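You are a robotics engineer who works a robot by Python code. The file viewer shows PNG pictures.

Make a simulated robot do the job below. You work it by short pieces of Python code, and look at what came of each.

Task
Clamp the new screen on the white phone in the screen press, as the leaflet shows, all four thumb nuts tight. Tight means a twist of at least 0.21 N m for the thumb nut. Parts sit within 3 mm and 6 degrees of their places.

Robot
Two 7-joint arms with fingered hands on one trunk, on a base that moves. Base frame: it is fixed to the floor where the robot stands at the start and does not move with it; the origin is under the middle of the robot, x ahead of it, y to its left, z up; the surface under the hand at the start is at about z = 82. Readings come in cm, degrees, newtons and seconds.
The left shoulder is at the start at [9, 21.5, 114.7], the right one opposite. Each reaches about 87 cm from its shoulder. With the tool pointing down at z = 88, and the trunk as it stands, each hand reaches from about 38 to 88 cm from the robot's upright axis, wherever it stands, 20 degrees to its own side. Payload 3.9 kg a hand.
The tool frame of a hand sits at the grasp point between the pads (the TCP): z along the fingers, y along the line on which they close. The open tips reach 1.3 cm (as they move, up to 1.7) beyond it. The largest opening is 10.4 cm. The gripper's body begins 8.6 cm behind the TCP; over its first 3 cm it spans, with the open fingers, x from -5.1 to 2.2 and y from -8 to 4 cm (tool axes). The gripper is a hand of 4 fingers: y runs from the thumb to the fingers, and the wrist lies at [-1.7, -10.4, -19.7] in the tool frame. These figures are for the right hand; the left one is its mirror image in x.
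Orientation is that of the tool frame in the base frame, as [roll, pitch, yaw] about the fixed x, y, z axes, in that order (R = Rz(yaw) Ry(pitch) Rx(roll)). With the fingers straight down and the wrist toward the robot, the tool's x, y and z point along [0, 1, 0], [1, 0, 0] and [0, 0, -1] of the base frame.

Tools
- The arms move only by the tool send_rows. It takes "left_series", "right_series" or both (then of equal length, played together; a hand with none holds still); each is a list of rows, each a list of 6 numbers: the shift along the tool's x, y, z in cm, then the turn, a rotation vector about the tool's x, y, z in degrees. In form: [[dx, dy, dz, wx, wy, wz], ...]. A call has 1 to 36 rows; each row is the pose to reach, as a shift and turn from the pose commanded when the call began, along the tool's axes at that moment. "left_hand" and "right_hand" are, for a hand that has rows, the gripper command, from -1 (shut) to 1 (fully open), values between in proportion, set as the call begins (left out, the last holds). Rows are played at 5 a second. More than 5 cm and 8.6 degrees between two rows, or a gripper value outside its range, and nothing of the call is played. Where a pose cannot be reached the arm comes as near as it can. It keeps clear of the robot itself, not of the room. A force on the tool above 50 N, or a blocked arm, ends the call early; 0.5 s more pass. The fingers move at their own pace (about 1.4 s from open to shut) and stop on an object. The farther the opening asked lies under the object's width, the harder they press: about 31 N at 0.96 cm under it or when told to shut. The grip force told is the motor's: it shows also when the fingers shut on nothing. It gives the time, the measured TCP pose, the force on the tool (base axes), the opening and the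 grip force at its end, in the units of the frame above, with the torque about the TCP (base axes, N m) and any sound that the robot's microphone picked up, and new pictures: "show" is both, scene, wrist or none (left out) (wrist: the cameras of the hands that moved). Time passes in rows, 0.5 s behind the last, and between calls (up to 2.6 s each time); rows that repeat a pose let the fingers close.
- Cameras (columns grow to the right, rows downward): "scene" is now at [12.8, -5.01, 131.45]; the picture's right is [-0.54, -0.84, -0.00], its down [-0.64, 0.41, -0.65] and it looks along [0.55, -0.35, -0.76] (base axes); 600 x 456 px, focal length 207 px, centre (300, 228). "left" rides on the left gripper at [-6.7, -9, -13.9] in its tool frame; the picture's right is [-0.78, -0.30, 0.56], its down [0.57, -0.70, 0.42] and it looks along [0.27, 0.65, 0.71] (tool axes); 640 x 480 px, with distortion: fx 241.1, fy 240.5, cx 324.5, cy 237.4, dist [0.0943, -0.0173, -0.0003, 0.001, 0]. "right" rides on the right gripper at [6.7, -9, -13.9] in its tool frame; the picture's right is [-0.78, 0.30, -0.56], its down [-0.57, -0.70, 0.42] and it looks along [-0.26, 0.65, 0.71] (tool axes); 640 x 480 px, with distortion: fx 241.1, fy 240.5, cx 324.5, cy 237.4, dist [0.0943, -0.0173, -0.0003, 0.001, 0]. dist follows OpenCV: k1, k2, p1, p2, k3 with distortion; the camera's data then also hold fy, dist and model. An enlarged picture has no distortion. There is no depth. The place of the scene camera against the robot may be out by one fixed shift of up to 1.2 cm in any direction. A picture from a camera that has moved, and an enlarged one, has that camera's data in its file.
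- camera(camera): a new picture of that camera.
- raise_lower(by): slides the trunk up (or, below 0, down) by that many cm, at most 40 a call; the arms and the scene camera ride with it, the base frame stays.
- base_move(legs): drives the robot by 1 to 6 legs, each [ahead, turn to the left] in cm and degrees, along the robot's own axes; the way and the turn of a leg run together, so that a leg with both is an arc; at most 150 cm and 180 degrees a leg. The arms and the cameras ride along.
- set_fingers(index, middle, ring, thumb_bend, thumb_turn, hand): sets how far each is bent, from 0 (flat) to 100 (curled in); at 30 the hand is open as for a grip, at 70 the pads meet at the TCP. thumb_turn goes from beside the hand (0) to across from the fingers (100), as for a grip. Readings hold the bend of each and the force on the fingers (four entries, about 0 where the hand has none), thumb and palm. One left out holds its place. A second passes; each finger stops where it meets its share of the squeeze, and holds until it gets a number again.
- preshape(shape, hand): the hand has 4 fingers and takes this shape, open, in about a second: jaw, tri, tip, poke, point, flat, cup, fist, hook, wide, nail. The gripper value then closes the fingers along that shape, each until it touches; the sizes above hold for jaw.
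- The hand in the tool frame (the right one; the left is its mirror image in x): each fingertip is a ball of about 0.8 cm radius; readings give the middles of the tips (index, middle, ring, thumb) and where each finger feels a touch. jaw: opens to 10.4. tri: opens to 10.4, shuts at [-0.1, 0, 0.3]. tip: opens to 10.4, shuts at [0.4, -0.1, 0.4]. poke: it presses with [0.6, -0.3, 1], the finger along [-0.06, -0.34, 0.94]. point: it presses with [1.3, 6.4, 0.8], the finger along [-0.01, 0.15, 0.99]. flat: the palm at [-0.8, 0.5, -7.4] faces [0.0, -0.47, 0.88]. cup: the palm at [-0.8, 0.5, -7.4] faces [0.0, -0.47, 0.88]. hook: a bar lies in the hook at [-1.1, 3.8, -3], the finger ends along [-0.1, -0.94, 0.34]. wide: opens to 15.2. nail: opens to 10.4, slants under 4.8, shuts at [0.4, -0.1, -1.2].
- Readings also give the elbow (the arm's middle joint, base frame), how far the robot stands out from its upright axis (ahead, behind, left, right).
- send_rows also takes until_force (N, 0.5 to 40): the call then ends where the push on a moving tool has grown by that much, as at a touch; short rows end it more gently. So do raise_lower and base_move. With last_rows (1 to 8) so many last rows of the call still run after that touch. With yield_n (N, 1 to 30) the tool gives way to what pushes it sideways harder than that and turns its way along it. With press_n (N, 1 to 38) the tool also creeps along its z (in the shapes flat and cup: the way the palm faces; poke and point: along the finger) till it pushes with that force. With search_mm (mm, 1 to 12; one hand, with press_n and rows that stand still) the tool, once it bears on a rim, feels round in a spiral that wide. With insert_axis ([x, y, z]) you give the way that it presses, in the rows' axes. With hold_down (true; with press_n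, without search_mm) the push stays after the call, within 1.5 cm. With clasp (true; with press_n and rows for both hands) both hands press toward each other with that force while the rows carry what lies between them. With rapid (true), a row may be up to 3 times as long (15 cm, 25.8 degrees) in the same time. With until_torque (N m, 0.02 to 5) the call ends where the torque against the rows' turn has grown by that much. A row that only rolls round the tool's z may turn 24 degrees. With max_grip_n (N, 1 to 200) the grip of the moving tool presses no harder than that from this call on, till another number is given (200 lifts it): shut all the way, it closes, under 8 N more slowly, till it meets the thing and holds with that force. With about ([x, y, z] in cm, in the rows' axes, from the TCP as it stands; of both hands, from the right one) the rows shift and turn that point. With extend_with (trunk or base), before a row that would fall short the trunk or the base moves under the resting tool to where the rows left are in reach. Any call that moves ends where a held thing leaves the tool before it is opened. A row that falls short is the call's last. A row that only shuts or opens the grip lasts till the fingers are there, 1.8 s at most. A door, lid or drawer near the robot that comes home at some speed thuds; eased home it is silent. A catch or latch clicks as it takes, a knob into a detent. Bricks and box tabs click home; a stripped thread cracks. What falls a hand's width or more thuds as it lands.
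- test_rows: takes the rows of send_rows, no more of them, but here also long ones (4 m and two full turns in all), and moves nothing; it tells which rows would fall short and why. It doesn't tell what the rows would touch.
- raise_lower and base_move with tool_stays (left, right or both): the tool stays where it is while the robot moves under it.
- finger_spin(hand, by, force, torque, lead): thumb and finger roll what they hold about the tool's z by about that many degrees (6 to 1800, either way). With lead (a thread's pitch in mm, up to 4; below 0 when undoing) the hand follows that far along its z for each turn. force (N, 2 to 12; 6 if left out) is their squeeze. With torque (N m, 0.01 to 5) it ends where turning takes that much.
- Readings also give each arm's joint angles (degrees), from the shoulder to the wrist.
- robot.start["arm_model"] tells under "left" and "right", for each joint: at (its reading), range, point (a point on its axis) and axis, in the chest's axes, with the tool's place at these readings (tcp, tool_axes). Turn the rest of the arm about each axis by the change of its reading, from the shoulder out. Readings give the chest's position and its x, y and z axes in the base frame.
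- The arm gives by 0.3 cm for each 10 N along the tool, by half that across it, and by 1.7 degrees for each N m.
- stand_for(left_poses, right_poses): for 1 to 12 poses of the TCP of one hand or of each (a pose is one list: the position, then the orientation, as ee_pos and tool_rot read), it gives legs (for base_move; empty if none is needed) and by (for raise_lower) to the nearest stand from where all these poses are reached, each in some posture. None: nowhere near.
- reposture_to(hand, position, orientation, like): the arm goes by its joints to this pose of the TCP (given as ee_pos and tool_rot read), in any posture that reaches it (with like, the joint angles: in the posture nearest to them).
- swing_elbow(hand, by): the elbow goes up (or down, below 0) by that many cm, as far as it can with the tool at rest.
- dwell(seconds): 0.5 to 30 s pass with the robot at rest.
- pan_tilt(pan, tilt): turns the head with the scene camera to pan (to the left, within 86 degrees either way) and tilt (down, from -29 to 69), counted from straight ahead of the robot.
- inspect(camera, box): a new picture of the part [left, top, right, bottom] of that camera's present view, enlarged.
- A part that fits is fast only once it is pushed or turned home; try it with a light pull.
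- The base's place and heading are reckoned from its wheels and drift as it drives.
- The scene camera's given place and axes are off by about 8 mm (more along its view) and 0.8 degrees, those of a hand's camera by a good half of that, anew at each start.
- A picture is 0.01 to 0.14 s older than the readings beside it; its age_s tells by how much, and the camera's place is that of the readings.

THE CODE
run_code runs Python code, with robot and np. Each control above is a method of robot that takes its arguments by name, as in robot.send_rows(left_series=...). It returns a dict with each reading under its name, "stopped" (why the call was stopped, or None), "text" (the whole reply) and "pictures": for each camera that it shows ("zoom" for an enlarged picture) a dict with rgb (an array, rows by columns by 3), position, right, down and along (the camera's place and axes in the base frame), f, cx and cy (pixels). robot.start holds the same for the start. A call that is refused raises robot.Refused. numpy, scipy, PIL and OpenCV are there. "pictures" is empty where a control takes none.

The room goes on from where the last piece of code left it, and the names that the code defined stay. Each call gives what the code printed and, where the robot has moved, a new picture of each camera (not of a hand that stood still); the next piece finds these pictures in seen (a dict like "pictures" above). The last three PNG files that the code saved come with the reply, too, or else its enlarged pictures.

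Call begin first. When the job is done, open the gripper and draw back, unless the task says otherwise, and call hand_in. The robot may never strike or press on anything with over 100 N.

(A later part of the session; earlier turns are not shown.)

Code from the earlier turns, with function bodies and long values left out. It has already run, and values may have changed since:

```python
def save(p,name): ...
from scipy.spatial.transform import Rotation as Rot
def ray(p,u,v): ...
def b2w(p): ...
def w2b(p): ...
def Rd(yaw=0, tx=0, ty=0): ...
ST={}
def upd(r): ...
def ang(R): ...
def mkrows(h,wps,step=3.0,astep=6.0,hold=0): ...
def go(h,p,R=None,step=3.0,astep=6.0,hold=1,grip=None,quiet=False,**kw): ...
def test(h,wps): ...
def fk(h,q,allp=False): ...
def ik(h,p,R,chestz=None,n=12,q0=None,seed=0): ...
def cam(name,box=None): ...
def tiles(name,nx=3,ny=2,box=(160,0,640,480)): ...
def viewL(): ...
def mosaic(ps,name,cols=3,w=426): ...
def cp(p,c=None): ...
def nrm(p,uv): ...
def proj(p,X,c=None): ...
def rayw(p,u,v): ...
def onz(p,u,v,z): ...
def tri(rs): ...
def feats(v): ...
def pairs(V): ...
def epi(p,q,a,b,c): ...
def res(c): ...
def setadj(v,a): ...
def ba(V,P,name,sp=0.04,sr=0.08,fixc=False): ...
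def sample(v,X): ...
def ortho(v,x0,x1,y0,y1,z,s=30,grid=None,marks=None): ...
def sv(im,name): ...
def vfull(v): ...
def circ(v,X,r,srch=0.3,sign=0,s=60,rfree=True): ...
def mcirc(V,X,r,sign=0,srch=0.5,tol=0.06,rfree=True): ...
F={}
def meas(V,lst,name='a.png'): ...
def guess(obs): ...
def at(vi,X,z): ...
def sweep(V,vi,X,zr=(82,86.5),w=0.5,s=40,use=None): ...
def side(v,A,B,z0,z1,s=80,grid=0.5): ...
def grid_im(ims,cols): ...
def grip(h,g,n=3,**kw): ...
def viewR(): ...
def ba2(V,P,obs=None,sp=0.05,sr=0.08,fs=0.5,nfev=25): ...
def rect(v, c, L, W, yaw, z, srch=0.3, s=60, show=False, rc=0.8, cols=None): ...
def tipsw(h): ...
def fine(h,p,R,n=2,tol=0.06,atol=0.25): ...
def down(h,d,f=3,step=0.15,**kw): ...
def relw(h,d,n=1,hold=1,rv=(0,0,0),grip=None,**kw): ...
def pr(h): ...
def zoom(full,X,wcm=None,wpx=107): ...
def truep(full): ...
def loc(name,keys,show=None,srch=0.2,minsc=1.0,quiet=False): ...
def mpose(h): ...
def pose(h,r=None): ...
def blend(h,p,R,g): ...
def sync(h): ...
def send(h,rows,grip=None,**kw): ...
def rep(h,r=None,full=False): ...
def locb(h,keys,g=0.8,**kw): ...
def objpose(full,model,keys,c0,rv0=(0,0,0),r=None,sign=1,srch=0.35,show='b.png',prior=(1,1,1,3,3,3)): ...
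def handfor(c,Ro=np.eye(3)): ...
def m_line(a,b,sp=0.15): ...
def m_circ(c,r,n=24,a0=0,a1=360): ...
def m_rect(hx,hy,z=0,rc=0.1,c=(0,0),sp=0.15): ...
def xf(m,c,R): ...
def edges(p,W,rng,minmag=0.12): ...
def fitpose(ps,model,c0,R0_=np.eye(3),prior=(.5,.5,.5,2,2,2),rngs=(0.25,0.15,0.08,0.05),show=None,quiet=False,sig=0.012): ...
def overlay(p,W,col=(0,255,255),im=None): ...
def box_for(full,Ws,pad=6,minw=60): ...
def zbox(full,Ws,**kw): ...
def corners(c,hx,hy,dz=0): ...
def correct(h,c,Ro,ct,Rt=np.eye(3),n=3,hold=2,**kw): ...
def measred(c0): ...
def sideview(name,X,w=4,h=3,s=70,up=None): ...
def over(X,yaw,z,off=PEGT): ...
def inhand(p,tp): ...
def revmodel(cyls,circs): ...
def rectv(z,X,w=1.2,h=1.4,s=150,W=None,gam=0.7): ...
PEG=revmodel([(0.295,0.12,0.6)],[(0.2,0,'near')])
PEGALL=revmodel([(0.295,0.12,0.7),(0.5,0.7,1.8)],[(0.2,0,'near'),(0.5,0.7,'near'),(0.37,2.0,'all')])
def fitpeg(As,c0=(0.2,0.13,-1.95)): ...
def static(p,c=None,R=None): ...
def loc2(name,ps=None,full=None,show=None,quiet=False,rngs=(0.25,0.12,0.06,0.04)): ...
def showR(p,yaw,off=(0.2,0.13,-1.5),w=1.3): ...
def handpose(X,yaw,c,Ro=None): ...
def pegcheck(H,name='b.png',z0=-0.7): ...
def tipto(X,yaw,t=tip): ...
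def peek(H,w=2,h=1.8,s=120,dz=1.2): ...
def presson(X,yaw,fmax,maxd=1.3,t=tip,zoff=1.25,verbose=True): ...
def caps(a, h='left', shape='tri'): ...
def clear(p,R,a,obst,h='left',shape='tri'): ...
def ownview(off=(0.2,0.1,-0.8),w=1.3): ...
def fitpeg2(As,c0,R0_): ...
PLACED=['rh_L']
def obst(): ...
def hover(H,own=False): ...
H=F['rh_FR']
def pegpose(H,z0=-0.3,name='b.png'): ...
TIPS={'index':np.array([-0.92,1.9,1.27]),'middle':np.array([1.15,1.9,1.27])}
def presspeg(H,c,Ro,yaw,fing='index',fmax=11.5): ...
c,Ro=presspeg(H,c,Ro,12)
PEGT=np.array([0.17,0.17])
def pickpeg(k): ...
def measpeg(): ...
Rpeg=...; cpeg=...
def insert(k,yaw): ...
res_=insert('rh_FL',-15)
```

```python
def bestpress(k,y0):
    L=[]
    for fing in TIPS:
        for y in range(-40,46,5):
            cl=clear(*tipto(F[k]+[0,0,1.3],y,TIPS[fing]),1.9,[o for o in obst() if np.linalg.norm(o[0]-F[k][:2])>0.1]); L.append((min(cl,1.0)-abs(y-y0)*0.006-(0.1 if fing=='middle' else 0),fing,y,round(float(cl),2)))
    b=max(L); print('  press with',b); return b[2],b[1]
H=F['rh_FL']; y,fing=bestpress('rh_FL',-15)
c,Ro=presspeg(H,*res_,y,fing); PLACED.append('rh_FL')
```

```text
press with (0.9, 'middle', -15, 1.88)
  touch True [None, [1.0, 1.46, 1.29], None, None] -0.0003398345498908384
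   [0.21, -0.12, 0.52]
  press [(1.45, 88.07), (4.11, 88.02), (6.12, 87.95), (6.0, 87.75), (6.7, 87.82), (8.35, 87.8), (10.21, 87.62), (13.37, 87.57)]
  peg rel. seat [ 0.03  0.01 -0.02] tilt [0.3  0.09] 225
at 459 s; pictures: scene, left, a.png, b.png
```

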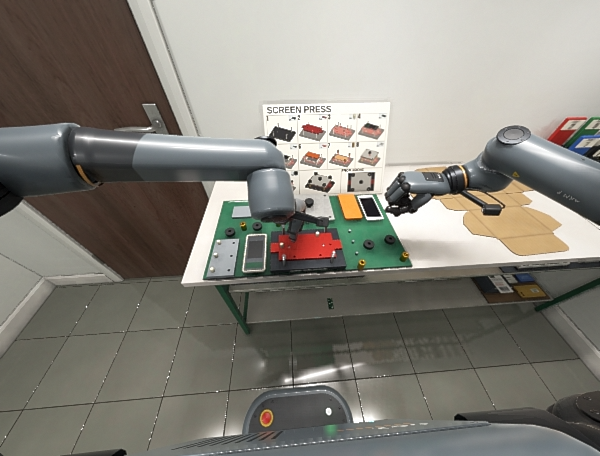

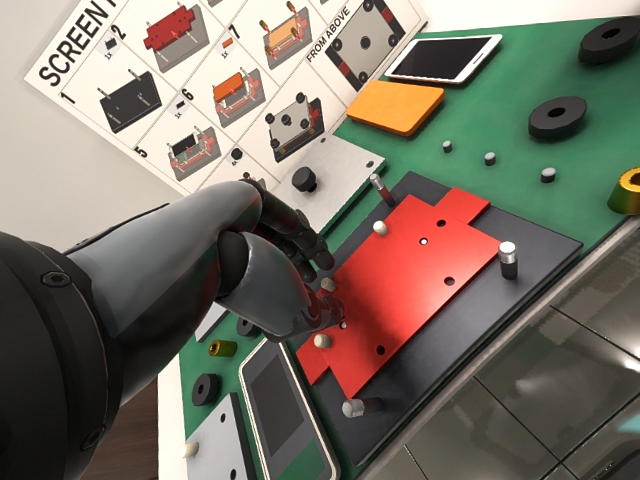

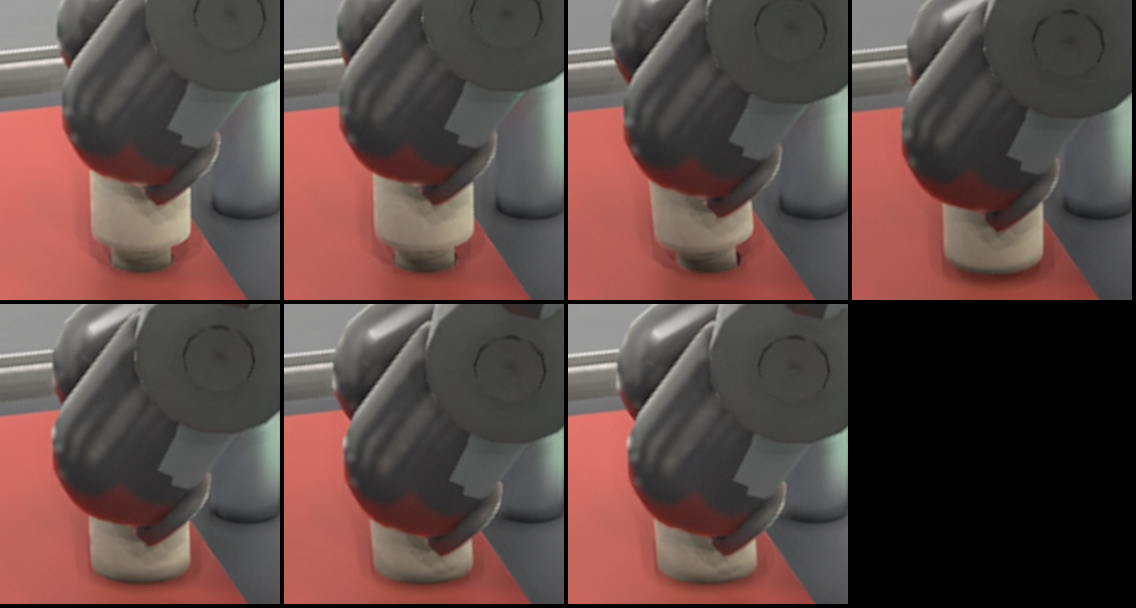

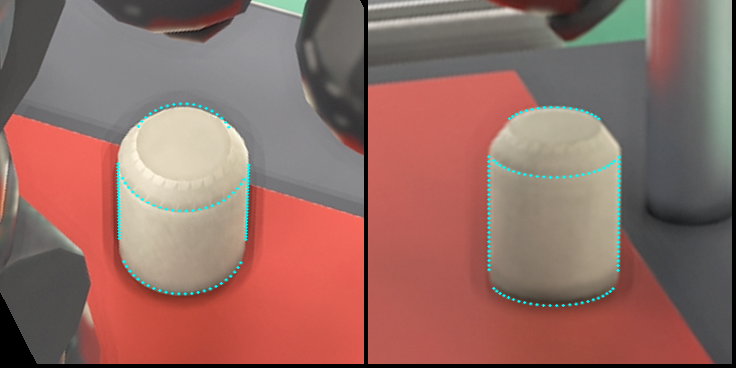

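```python
if pickpeg('pg3'): cpeg,Rpeg=measpeg()
```

```text
loc left [47.9  20.01 87.01] [-0.38 -0.11 -0.12] adj [ 0.04 -0.04  0.1  -0.02 -0.08 -0.03]
  loc left [47.73 19.89 85.62] [ 0.11 -0.16 -0.11] adj [-0.02 -0.04  0.09  0.02  0.01 -0.02]
  z [47.71 19.86 85.27] touch [[-0.28, 0.73, 0.43], [0.59, 0.47, 0.31], None, [0.07, -0.02, 0.2]] [4.4, 4.0, 0.0, 0.2, 7.4, 0.1] [-0.33, 0.0, 0.46]
  held [[-0.27, 0.72, 0.44], [0.61, 0.47, 0.43], None, [0.18, 0.01, 0.35]] [4.8, 3.9, 0.1, 0.0, 6.8, 0.1]
  fit [ 0.23  0.42 -1.96] rot [-1.01  2.88 -0.  ] inl 34 / 37 sd [0.02 0.02 0.01 3.09 2.64 0.01]
   [[-0.35, 0.75, 0.58], [0.62, 0.79, 0.39], None, [0.05, 0.5, 0.34]] [6.6, 6.3, 0.0, 0.0, 4.3, 0.0]
at 477 s; pictures: scene, left, a.png
```

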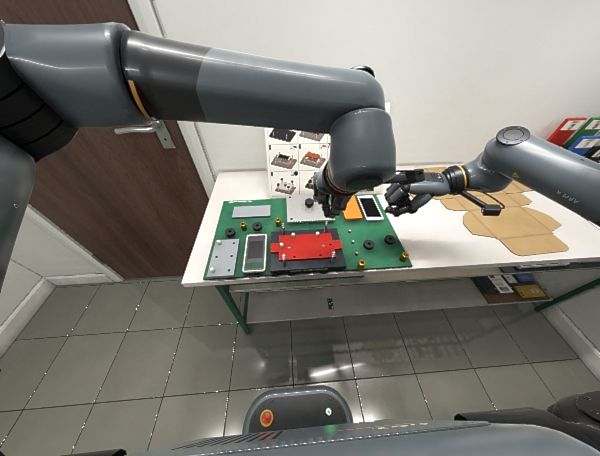

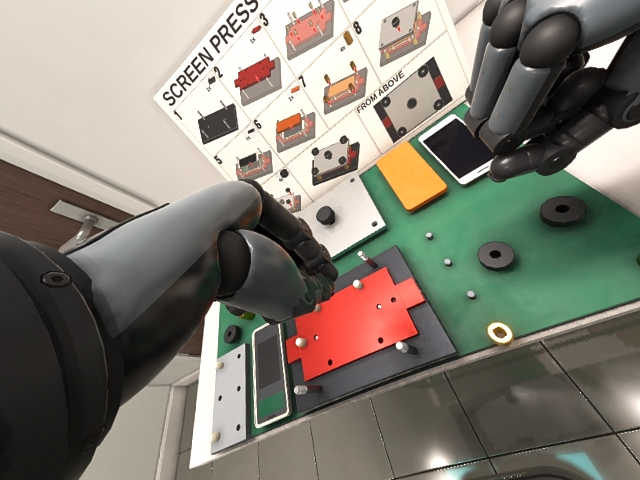

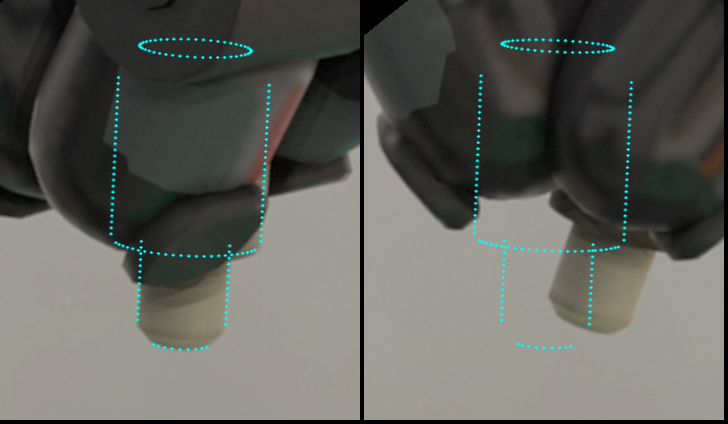

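```python
rep('left',full=True)
sv(grid_im([sideview('left',pose('left')[0]-[0,0,.3],2.5,2.2,90),sideview('right',pose('left')[0]-[0,0,.3],2.5,2.2,90),sideview('scene',pose('left')[0]-[0,0,.3],2.5,2.2,90)],3),'a.png')
```

```text
left: est=[ 47.08 -10.    98.99] p=[46.98 -9.96 98.98] ang=[ 4.8 -0.1  0.1] F=[ 0.1 -0.5  0. ] T=[ 0.02 -0.04 -0.02] open=0.01 grip=10.2
   q=[111.2, 34.9, -84.2, 99.3, -103.5, 82.6, -85.4] elbow=[ 35.68  24.01 126.18] chestz=111.67
   ff=[6.6, 6.3, 0.0, 0.0, 4.3, 0.0] bend=[71.0, 72.0, 100.0, 72.0, 100.0] tips=[[-0.68, 0.72, 0.32], [1.08, 0.32, 0.23], [2.87, -0.44, -6.34], [0.02, -0.08, 0.09]]
at 477 s; pictures: a.png
```

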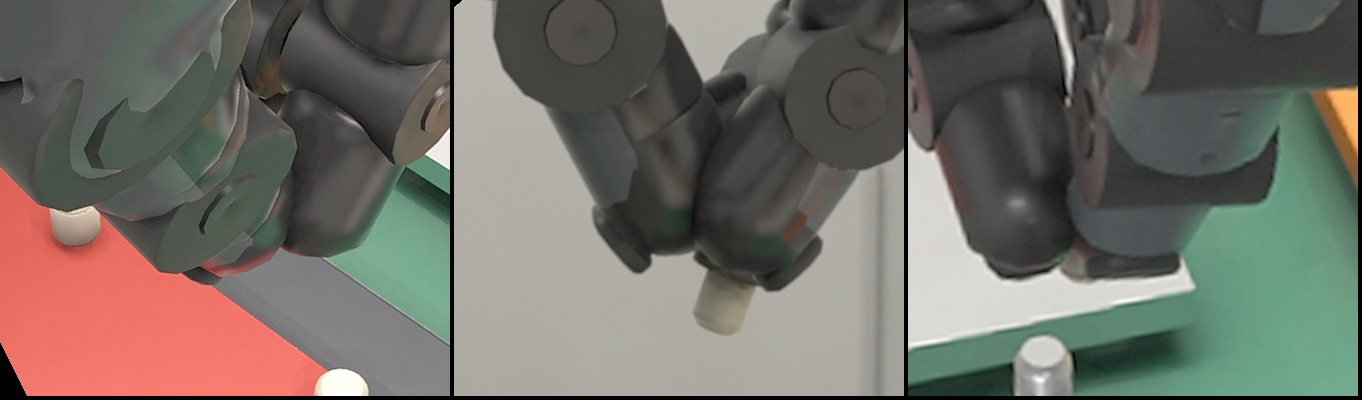

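```python
go('left',(48.3,-4.7,88.3),Rd(5),step=2.5,hold=1,quiet=True); rep('left',full=True); print(ST.get('left_touch'))
A2=showR(None,5,off=(0.5,0.2,-1.2))
upd(robot.dwell(seconds=1.5)); print(ST['left_fingertips'],ST.get('left_touch'),ST['left_finger forces'])
A3=showR(None,5,off=(0.5,0.2,-1.2))
sv(grid_im([rectv(a,(0.5,0.2,-1.1),s=150) for a in (A2,A3)],2),'a.png')
```

```text
left: est=[48.32 -4.72 88.26] p=[48.36 -4.76 88.19] ang=[ 4.7 -0.1  0.1] F=[-0.37 -0.15 -0.2 ] T=[-0.02  0.    0.02] open=0.01 grip=10.7
   q=[102.3, 38.6, -93.0, 106.3, -115.6, 74.4, -79.3] elbow=[ 36.43  27.23 121.91] chestz=111.67
   ff=[6.4, 5.8, 0.1, 0.1, 4.0, 0.0] bend=[71.0, 72.0, 100.0, 72.0, 100.0] tips=[[-0.68, 0.72, 0.32], [1.08, 0.32, 0.23], [2.87, -0.44, -6.34], [0.02, -0.08, 0.09]]
[[-0.28, 0.78, 0.48], [0.62, 0.86, 0.46], None, [0.06, 0.48, 0.25]]
[[-0.68, 0.72, 0.32], [1.08, 0.32, 0.23], [2.87, -0.44, -6.34], [0.02, -0.08, 0.09]] [[-0.3, 0.79, 0.54], [0.59, 0.92, 0.37], None, [0.01, 0.45, 0.4]] [6.5, 5.9, 0.0, 0.0, 4.0, 0.1]
at 480 s; pictures: scene, left, a.png
```

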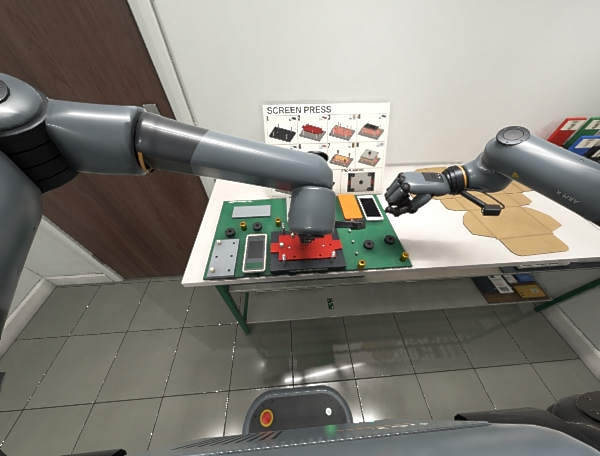

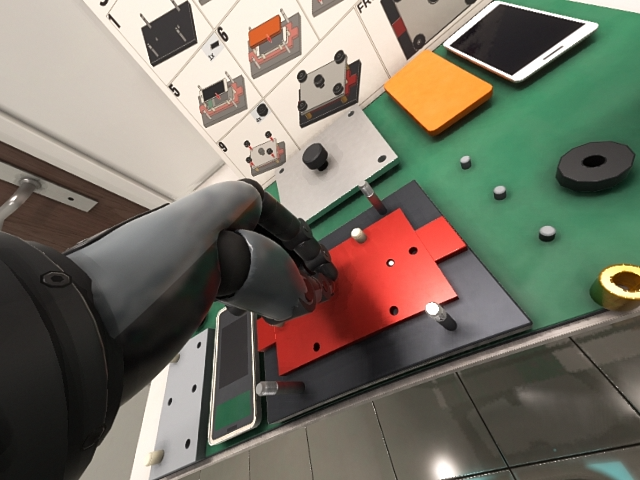

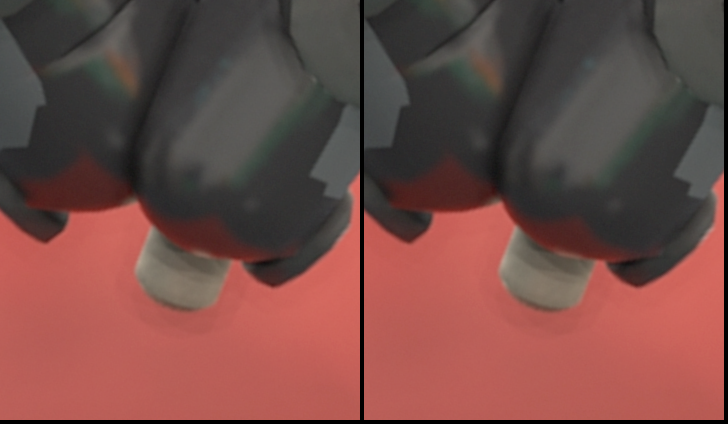

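```python
Rpeg=Rot.from_rotvec([0,17,0],degrees=True).as_matrix(); cpeg=np.array([0.45,0.17,-1.88])
go('left',*handpose((48.5,-6,90.5),-45,cpeg,Rpeg),quiet=True,hold=2); A1=showR(None,0,off=(0.5,0.2,-1.2))
go('left',*handpose((48.5,-6,90.5),5,cpeg,Rpeg),quiet=True,hold=2); A2=showR(None,0,off=(0.5,0.2,-1.2))
As=[A1,A2,A3]
c,Ro=fitpose(As,PEG,cpeg,Rpeg,prior=(.3,.3,.3,4,4,.01),rngs=(0.2,0.15,0.08,0.04))
sv(grid_im([rectv(a,c+[0,0,.9],W=xf(PEGALL(a,c,Ro),c,Ro),s=150) for a in As],3),'a.png'); print('  ',ST.get('left_touch'),ST['left_finger forces'])
```

```text
fit [ 0.49  0.37 -1.82] rot [ 1.35 18.1   0.2 ] inl 63 / 76 sd [0.01 0.02 0.01 3.17 2.26 0.01]
   [[-0.35, 0.83, 0.52], [0.62, 0.79, 0.41], None, [0.0, 0.38, 0.14]] [0.0, 0.0, 0.0, 0.1, 0.0, 0.1]
at 485 s; pictures: scene, left, a.png
```

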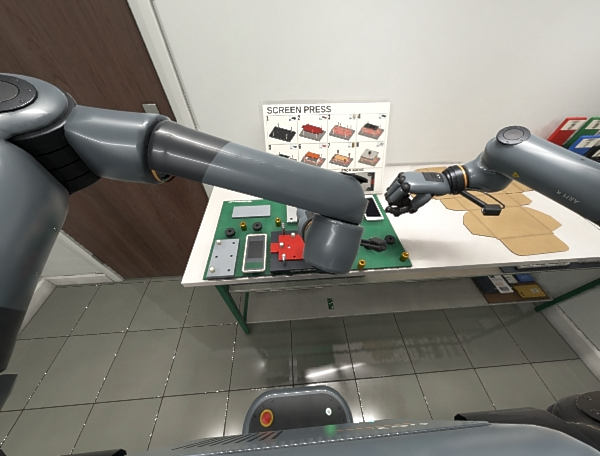

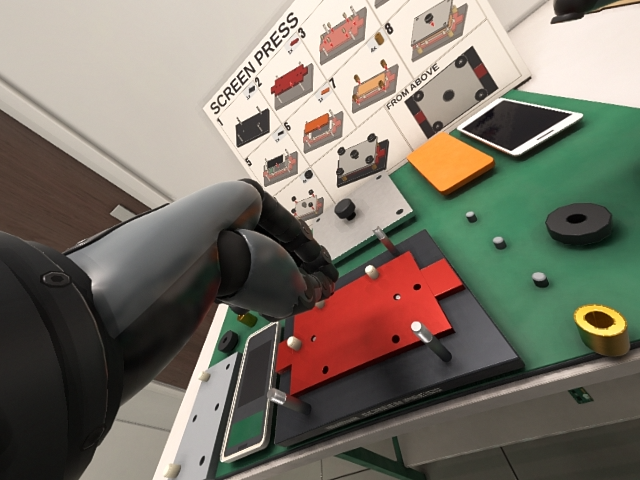

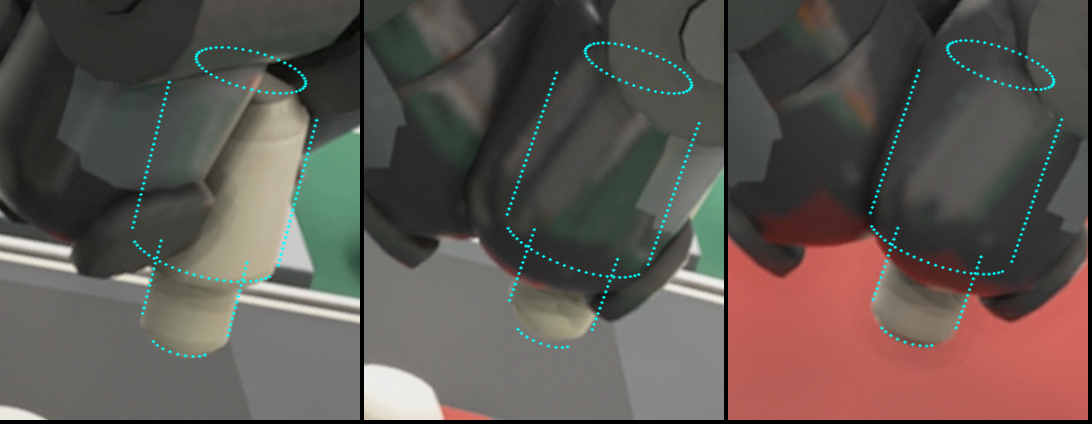

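```python
rep('left',full=True); print({k:v for k,v in ST.items() if 'touch' in k})
sv(grid_im([sideview('left',pose('left')[0]+[0.5,0,-.3],3,2.6,80),sideview('right',pose('left')[0]+[0.5,0,-.3],3,2.6,80),sideview('scene',pose('left')[0]+[0.5,0,-.3],3,2.6,80)],3),'a.png')
save(cam('right',[150,130,350,300]),'b.png')
```

```text
left: est=[47.53 -6.35 92.11] p=[47.46 -6.41 92.08] ang=[  5.01 -16.9   -0.1 ] F=[ 1.07 -0.74  0.2 ] T=[-0.02  0.01 -0.04] open=0.01 grip=8.1
   q=[101.7, 34.0, -87.1, 114.2, -131.5, 90.8, -69.5] elbow=[ 36.98  25.05 121.29] chestz=111.53
   ff=[0.0, 0.0, 0.0, 0.1, 0.0, 0.1] bend=[71.0, 72.0, 100.0, 70.0, 100.0] tips=[[-0.71, 0.58, 0.38], [1.13, 0.17, 0.17], [3.01, -0.45, -6.23], [-0.01, 0.08, 0.13]]
{'left_touch': [[-0.35, 0.83, 0.52], [0.62, 0.79, 0.41], None, [0.0, 0.38, 0.14]]}
at 485 s; pictures: a.png, b.png
```

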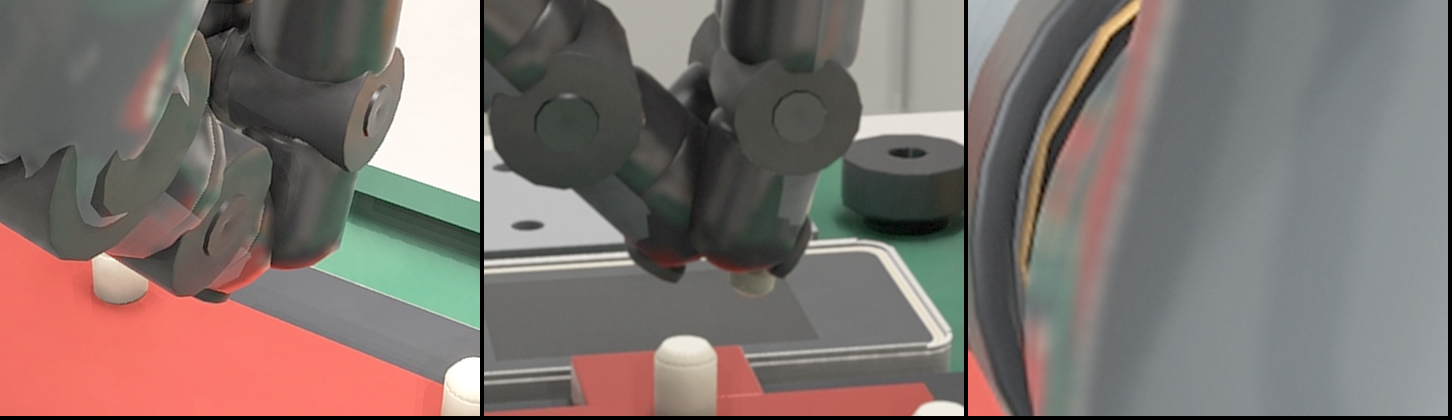

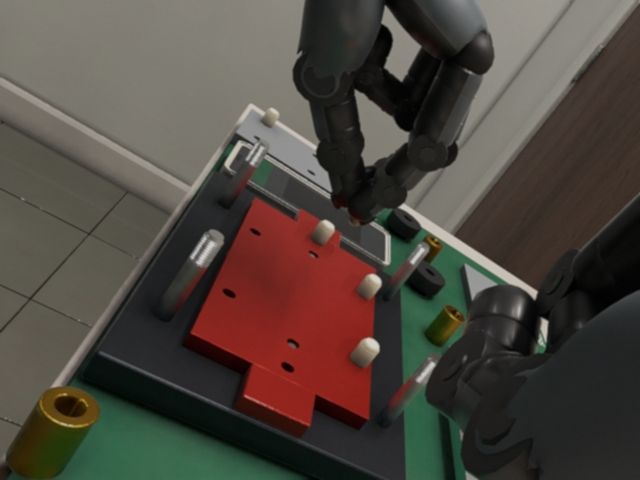

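```python
def upd(r):
    for k in [k for k in ST if k.endswith('touch') or k.endswith('mean force')]:
        del ST[k]
    for k,v in r.items():
        if k not in('pictures','text'): ST[k]=v
    return r
p,R=pose('left'); rows=[list(R.T@np.array([0,0,-4.4*s]))+[0,0,0] for s in(0.08,0.25,0.5,0.75,0.92,1,1)]
r=send('left',[[float(x) for x in q] for q in rows]); rep('left',r,True)
save(cam('right',[150,130,350,330]),'b.png')
sv(sideview('right',pose('left')[0]+[0.5,0,-.3],3,2.6,80),'a.png')
```

```text
left: est=[47.58 -6.36 87.68] p=[47.66 -6.38 87.63] ang=[  5.01 -16.9   -0.1 ] F=[ 0.68  0.18 -0.1 ] T=[ 0.   -0.01  0.  ] open=0.01 grip=10.1
   q=[98.5, 30.6, -91.2, 112.5, -136.4, 89.6, -66.0] elbow=[ 37.63  23.9  118.88] chestz=111.54
   ff=[0.0, 0.0, 0.1, 0.0, 0.0, 0.0] bend=[71.0, 72.0, 100.0, 70.0, 100.0] tips=[[-0.64, 0.45, 0.28], [1.07, 0.08, 0.19], [2.99, -0.51, -6.45], [-0.01, 0.08, 0.13]]
at 487 s; pictures: scene, left, b.png, a.png
```

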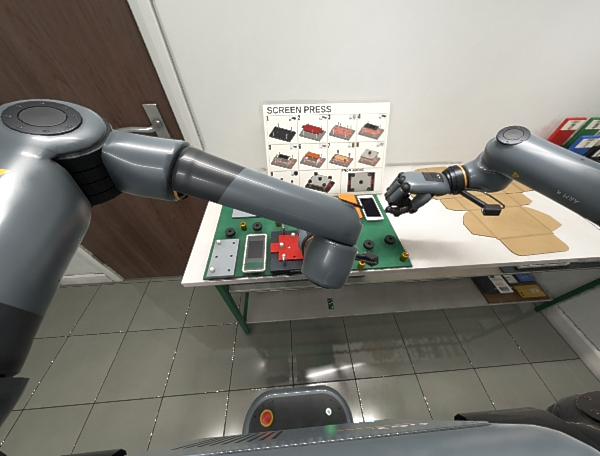

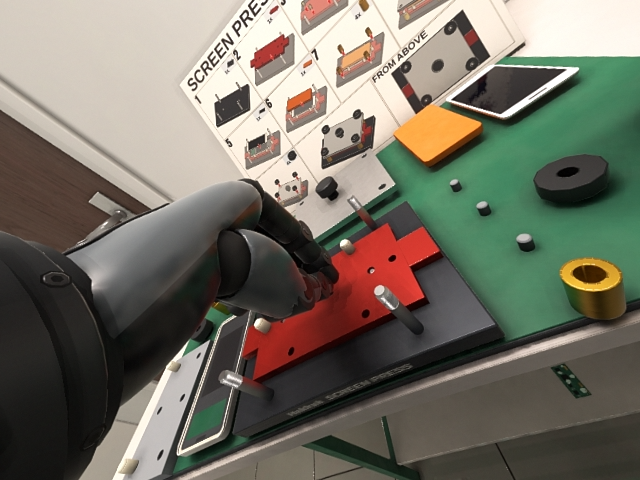

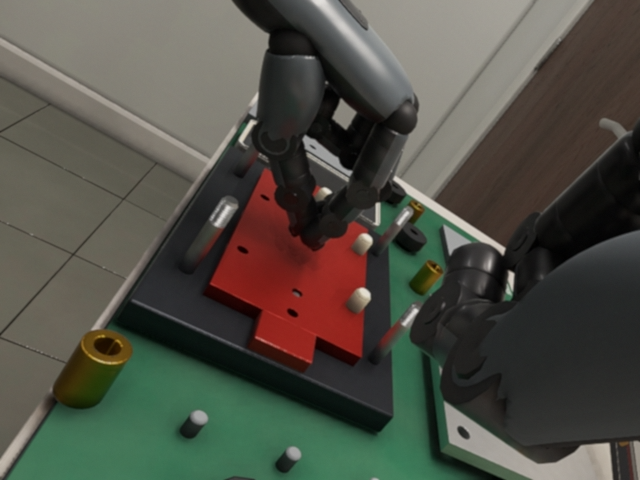

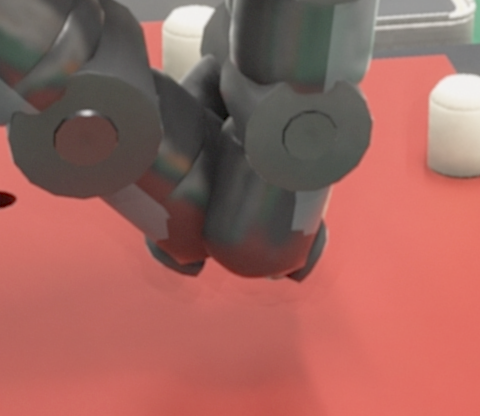

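```python
go('left',(48,-5,97),Rd(0),quiet=True)
go('left',(50,22,103),Rd(0),quiet=True)
save(cam('scene',[195,175,420,290]),'a.png')
save(cam('left',[300,60,640,420]),'b.png')
```

```text
at 491 s; pictures: scene, left, a.png, b.png
```

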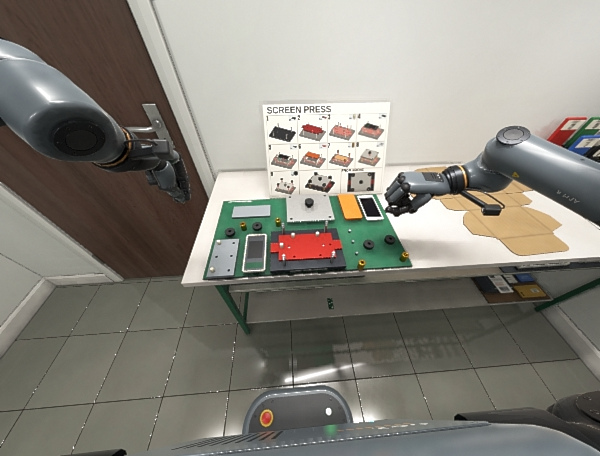

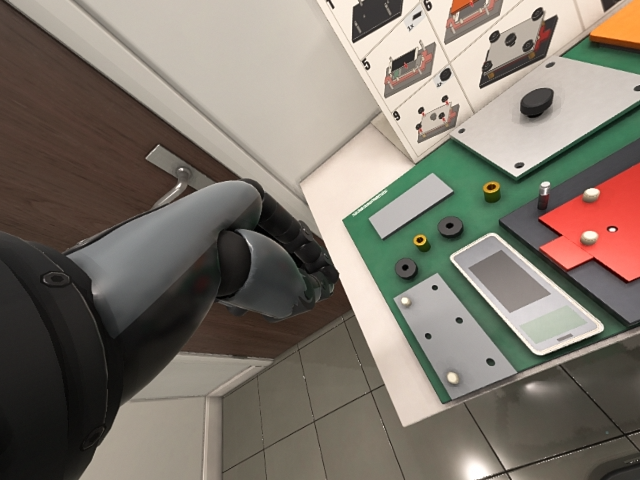

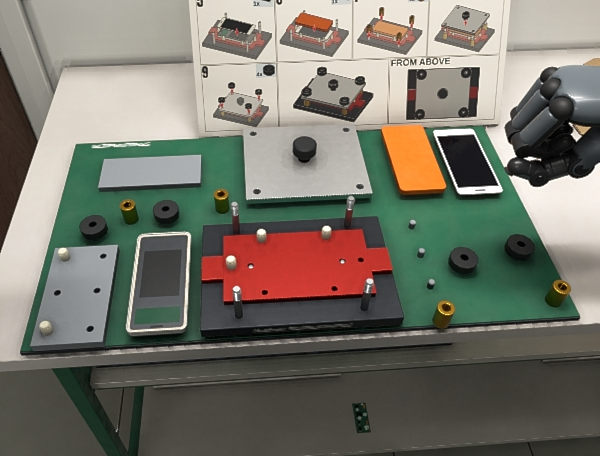

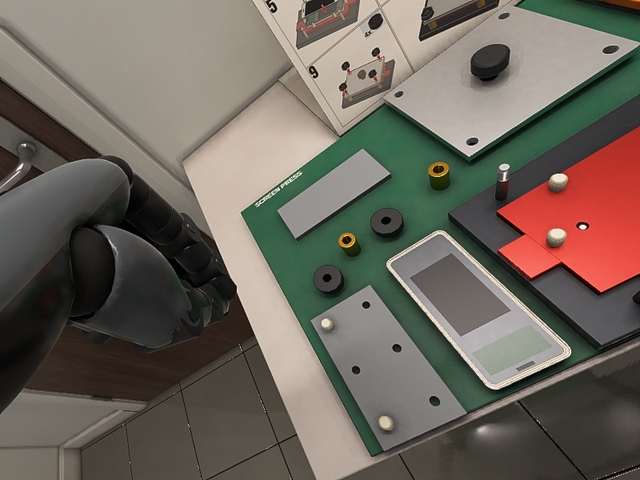

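```python
go('left',(58,8,101),Rd(10,25,0),quiet=True)
f=cam('left'); T=tiles('left',2,2,(240,0,640,480))
for t in T: t['adj']=np.zeros(6)
sv(ortho(T,38,78,-30,24,83.4,20,2),'a.png')
save(cam('scene',[150,280,450,456]),'b.png')
```

```text
at 493 s; pictures: scene, left, a.png, b.png
```

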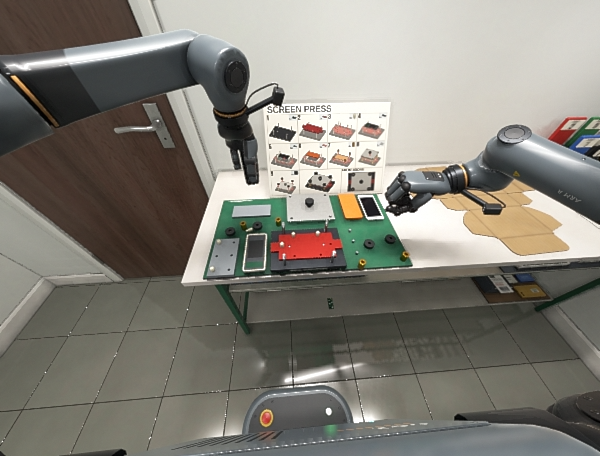

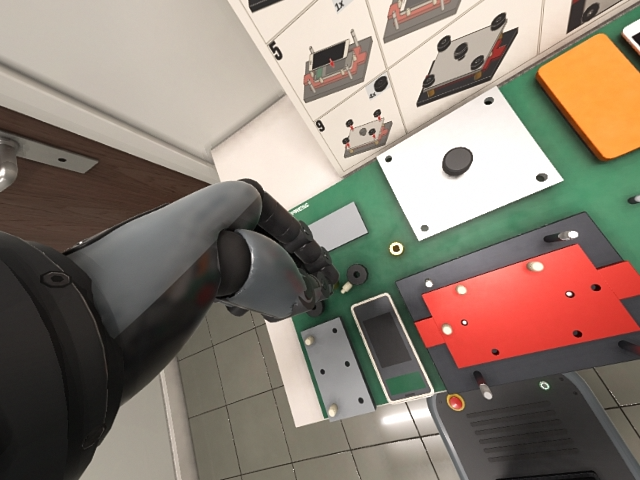

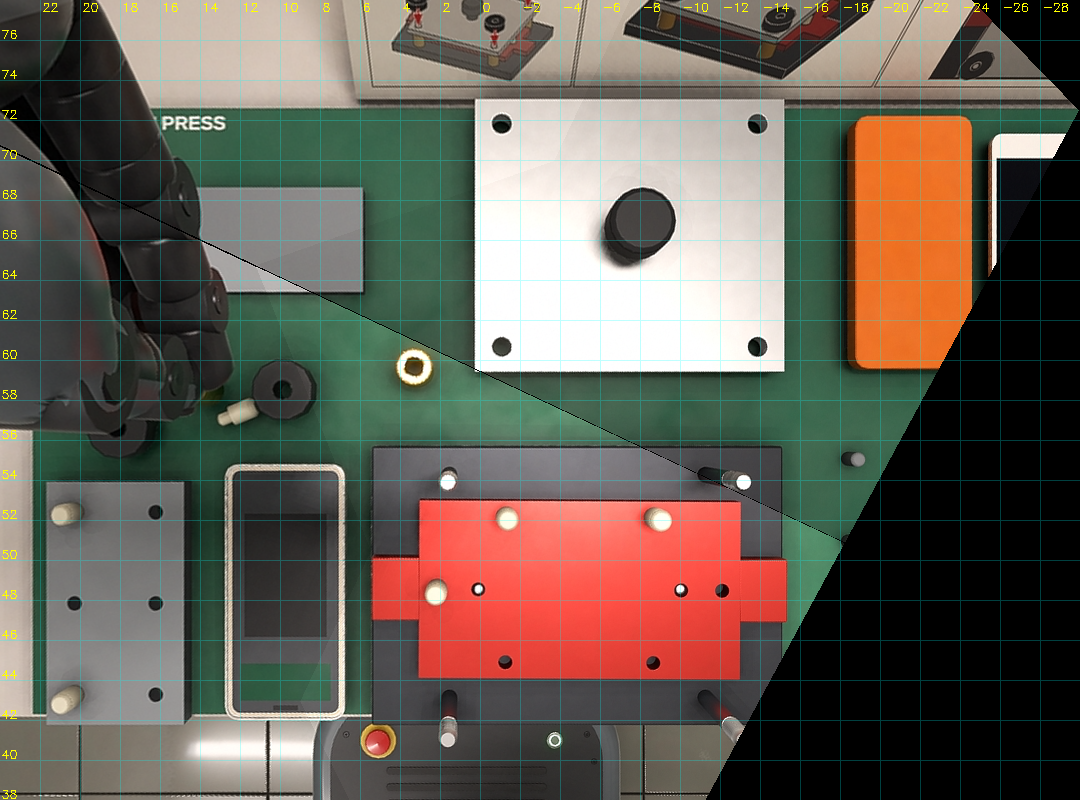

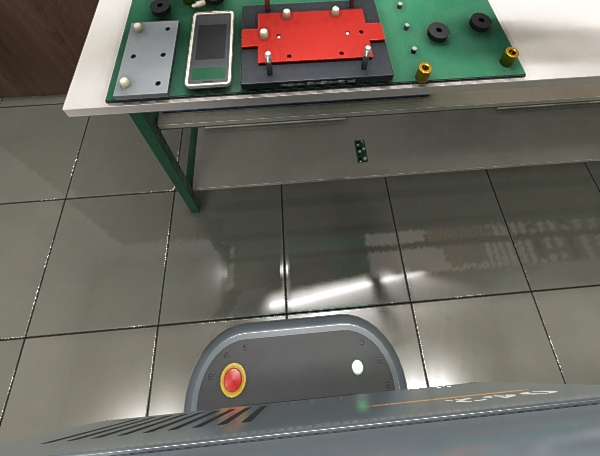

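```python
r=upd(robot.dwell(seconds=2)); rep('left',r)
go('left',(56,19,99),Rd(10,20,0),quiet=True)
f=cam('left'); T=tiles('left',2,2,(280,100,600,420))
sv(ortho(T,46,70,-2,24,83.4,36,2),'a.png')
```

```text
left: est=[ 57.95   8.05 100.98] p=[ 57.98   7.95 100.91] ang=[ 9.72 24.8   0.1 ] F=[-0.2 -0.3 -0.5] T=[-0.01  0.01 -0.02] open=0.01 grip=9.5
   left_mean force: [0.22, -0.05, -0.03] | right_mean force: [0.02, 0.06, 0.11]
at 496 s; pictures: scene, left, a.png
```

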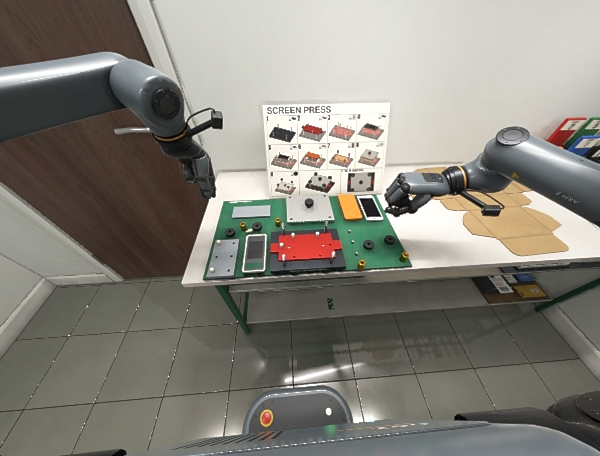

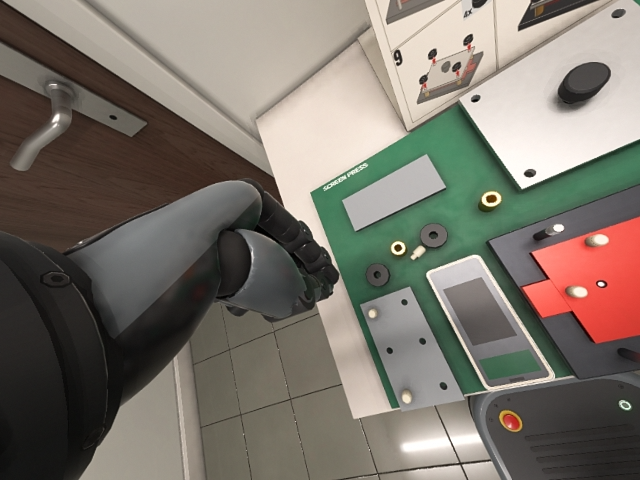

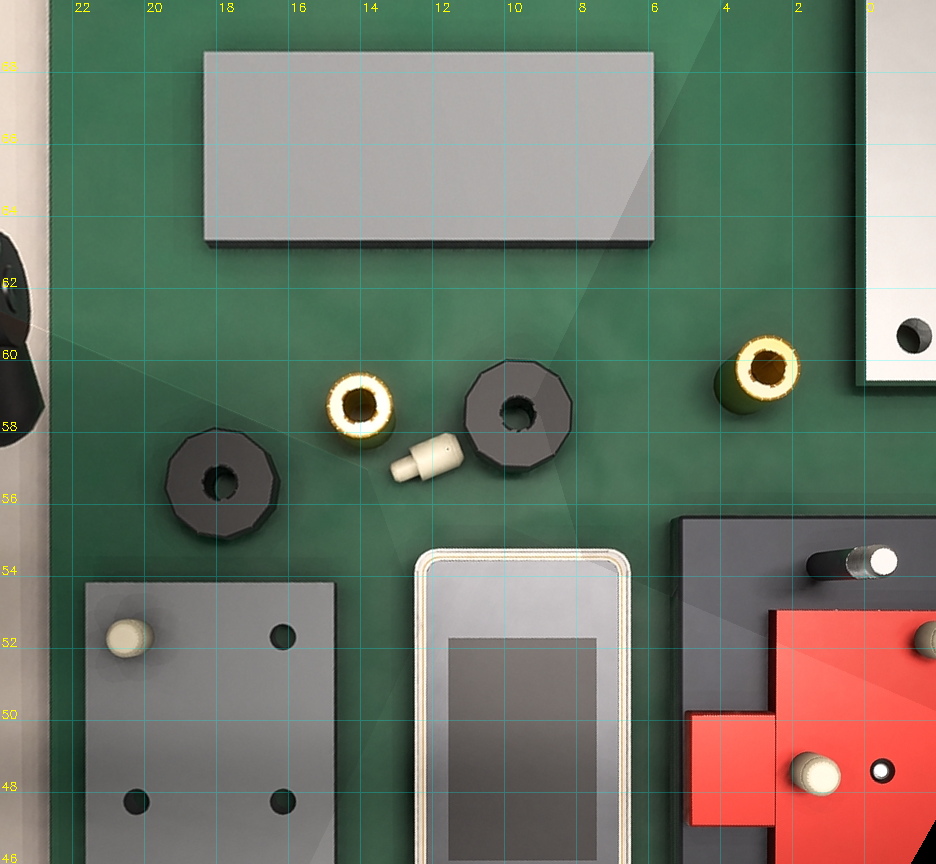

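```python
def pickpeg(k,gn=5):
    p=pose('left')[0]; go('left',(p[0],p[1],max(p[2],93)),None,quiet=True,grip=-0.6)
    go('left',*over(F[k],0,93,PEGT),quiet=True)
    go('left',*over(F[k],0,87.0,PEGT),step=1.5,quiet=True)
    KK=['st_NL','st_FL','rh_NL','rd_L','th_NL','th_FL','rd_R']
    locb('left',KK)
    go('left',*over(F[k],0,85.6,PEGT),step=0.5,until_force=3,quiet=True)
    for att in range(3):
        locb('left',KK,g=0.9)
        go('left',*over(F[k],0,85.28,PEGT),step=0.15,until_force=2.5,quiet=True)
        r=grip('left',-1,10,max_grip_n=gn); ff=ST['left_finger forces']; print('  z',pose('left')[0],'touch',ST.get('left_touch'),ff,ST['left_mean force'],ST['left_fingertips'])
        if min(ff[0],ff[1],ff[4])>0.8: break
        grip('left',-0.6,5)
    else: return False
    r=relw('left',(0,0,1.0),6,0,until_force=6)
    if r['stopped']: rep('left',r); return False
    relw('left',(0,0,1.5),3,1); print('  held',ST.get('left_touch'),ST['left_finger forces'])
    return True
ok=pickpeg('pg1')
upd(robot.dwell(seconds=4)); print(ST.get('left_touch'),ST['left_finger forces'],ST['left_fingertips'])
sv(grid_im([sideview('left',pose('left')[0]-[0,0,.7],2.5,2.2,90),sideview('right',pose('left')[0]-[0,0,.7],2.5,2.2,90)],2),'a.png')
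```

```text
loc left [52.23 19.86 87.14] [ 0.08  0.08 -0.06] adj [-0.02  0.02 -0.04  0.    0.01  0.01]
  loc left [52.28 19.93 85.61] [ 0.01  0.14 -0.13] adj [ 0.02 -0.01  0.03 -0.02  0.02  0.03]
  z [52.21 19.86 85.27] touch [[-0.19, 0.27, 0.47], [0.62, 0.36, 0.42], None, [0.03, -0.43, 0.21]] [2.3, 1.8, 0.1, 0.0, 3.4, 0.1] [0.26, -0.52, 0.17] [[-0.74, 0.63, 0.41], [1.03, 0.77, 0.38], [3.01, -0.5, -6.26], [0.03, -1.07, 0.33]]
  held [[-0.2, 0.29, 0.44], [0.59, 0.42, 0.35], None, [0.17, -0.39, 0.19]] [1.5, 2.1, 0.1, 0.0, 2.5, 0.0]
[[-0.24, 0.27, 0.5], [0.51, 0.43, 0.34], None, [0.24, -0.45, 0.21]] [1.3, 2.0, 0.1, 0.0, 2.4, 0.0] [[-0.74, 0.63, 0.41], [1.03, 0.77, 0.38], [3.03, -0.56, -6.1], [0.03, -1.07, 0.33]]
at 513 s; pictures: scene, left, a.png
```

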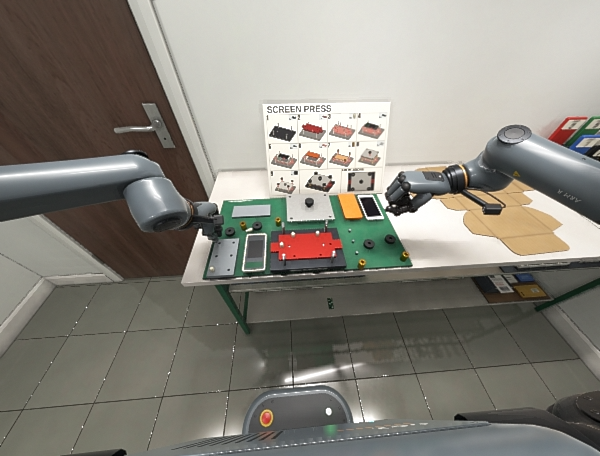

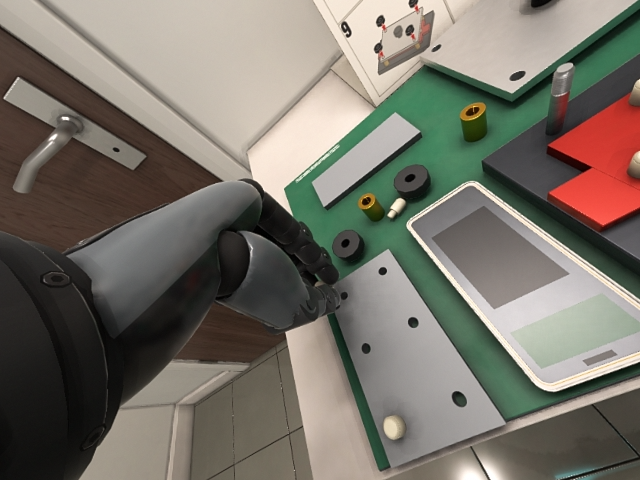

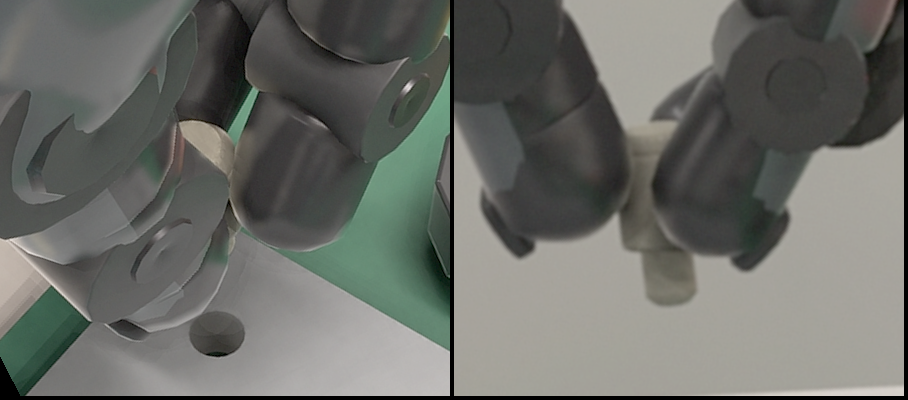

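```python
p=pose('left')[0]; go('left',(p[0],p[1],95),None,quiet=True)
def measpeg():
    A1=showR((48.5,-8,97),-50); A2=showR((48.5,-8,97),5); As=[A1,A2]
    c,Ro=fitpose(As,PEG,(0.2,0.15,-1.95),prior=(.3,.3,.3,4,4,.01),rngs=(0.25,0.15,0.08,0.04))
    sv(grid_im([rectv(a,c+[0,0,.9],W=xf(PEGALL(a,c,Ro),c,Ro),s=150) for a in As],2),'a.png'); print('  ',ST.get('left_touch'),ST['left_finger forces']); return c,Ro
cpeg,Rpeg=measpeg()
```

```text
fit [ 0.08  0.33 -1.9 ] rot [-0.13 -2.29  0.  ] inl 49 / 60 sd [0.01 0.02 0.01 2.87 1.74 0.01]
   [[-0.21, 0.25, 0.4], [0.66, 0.33, 0.42], None, [0.11, -0.42, 0.25]] [1.9, 2.8, 0.0, 0.0, 3.1, 0.0]
at 519 s; pictures: scene, left, a.png
```

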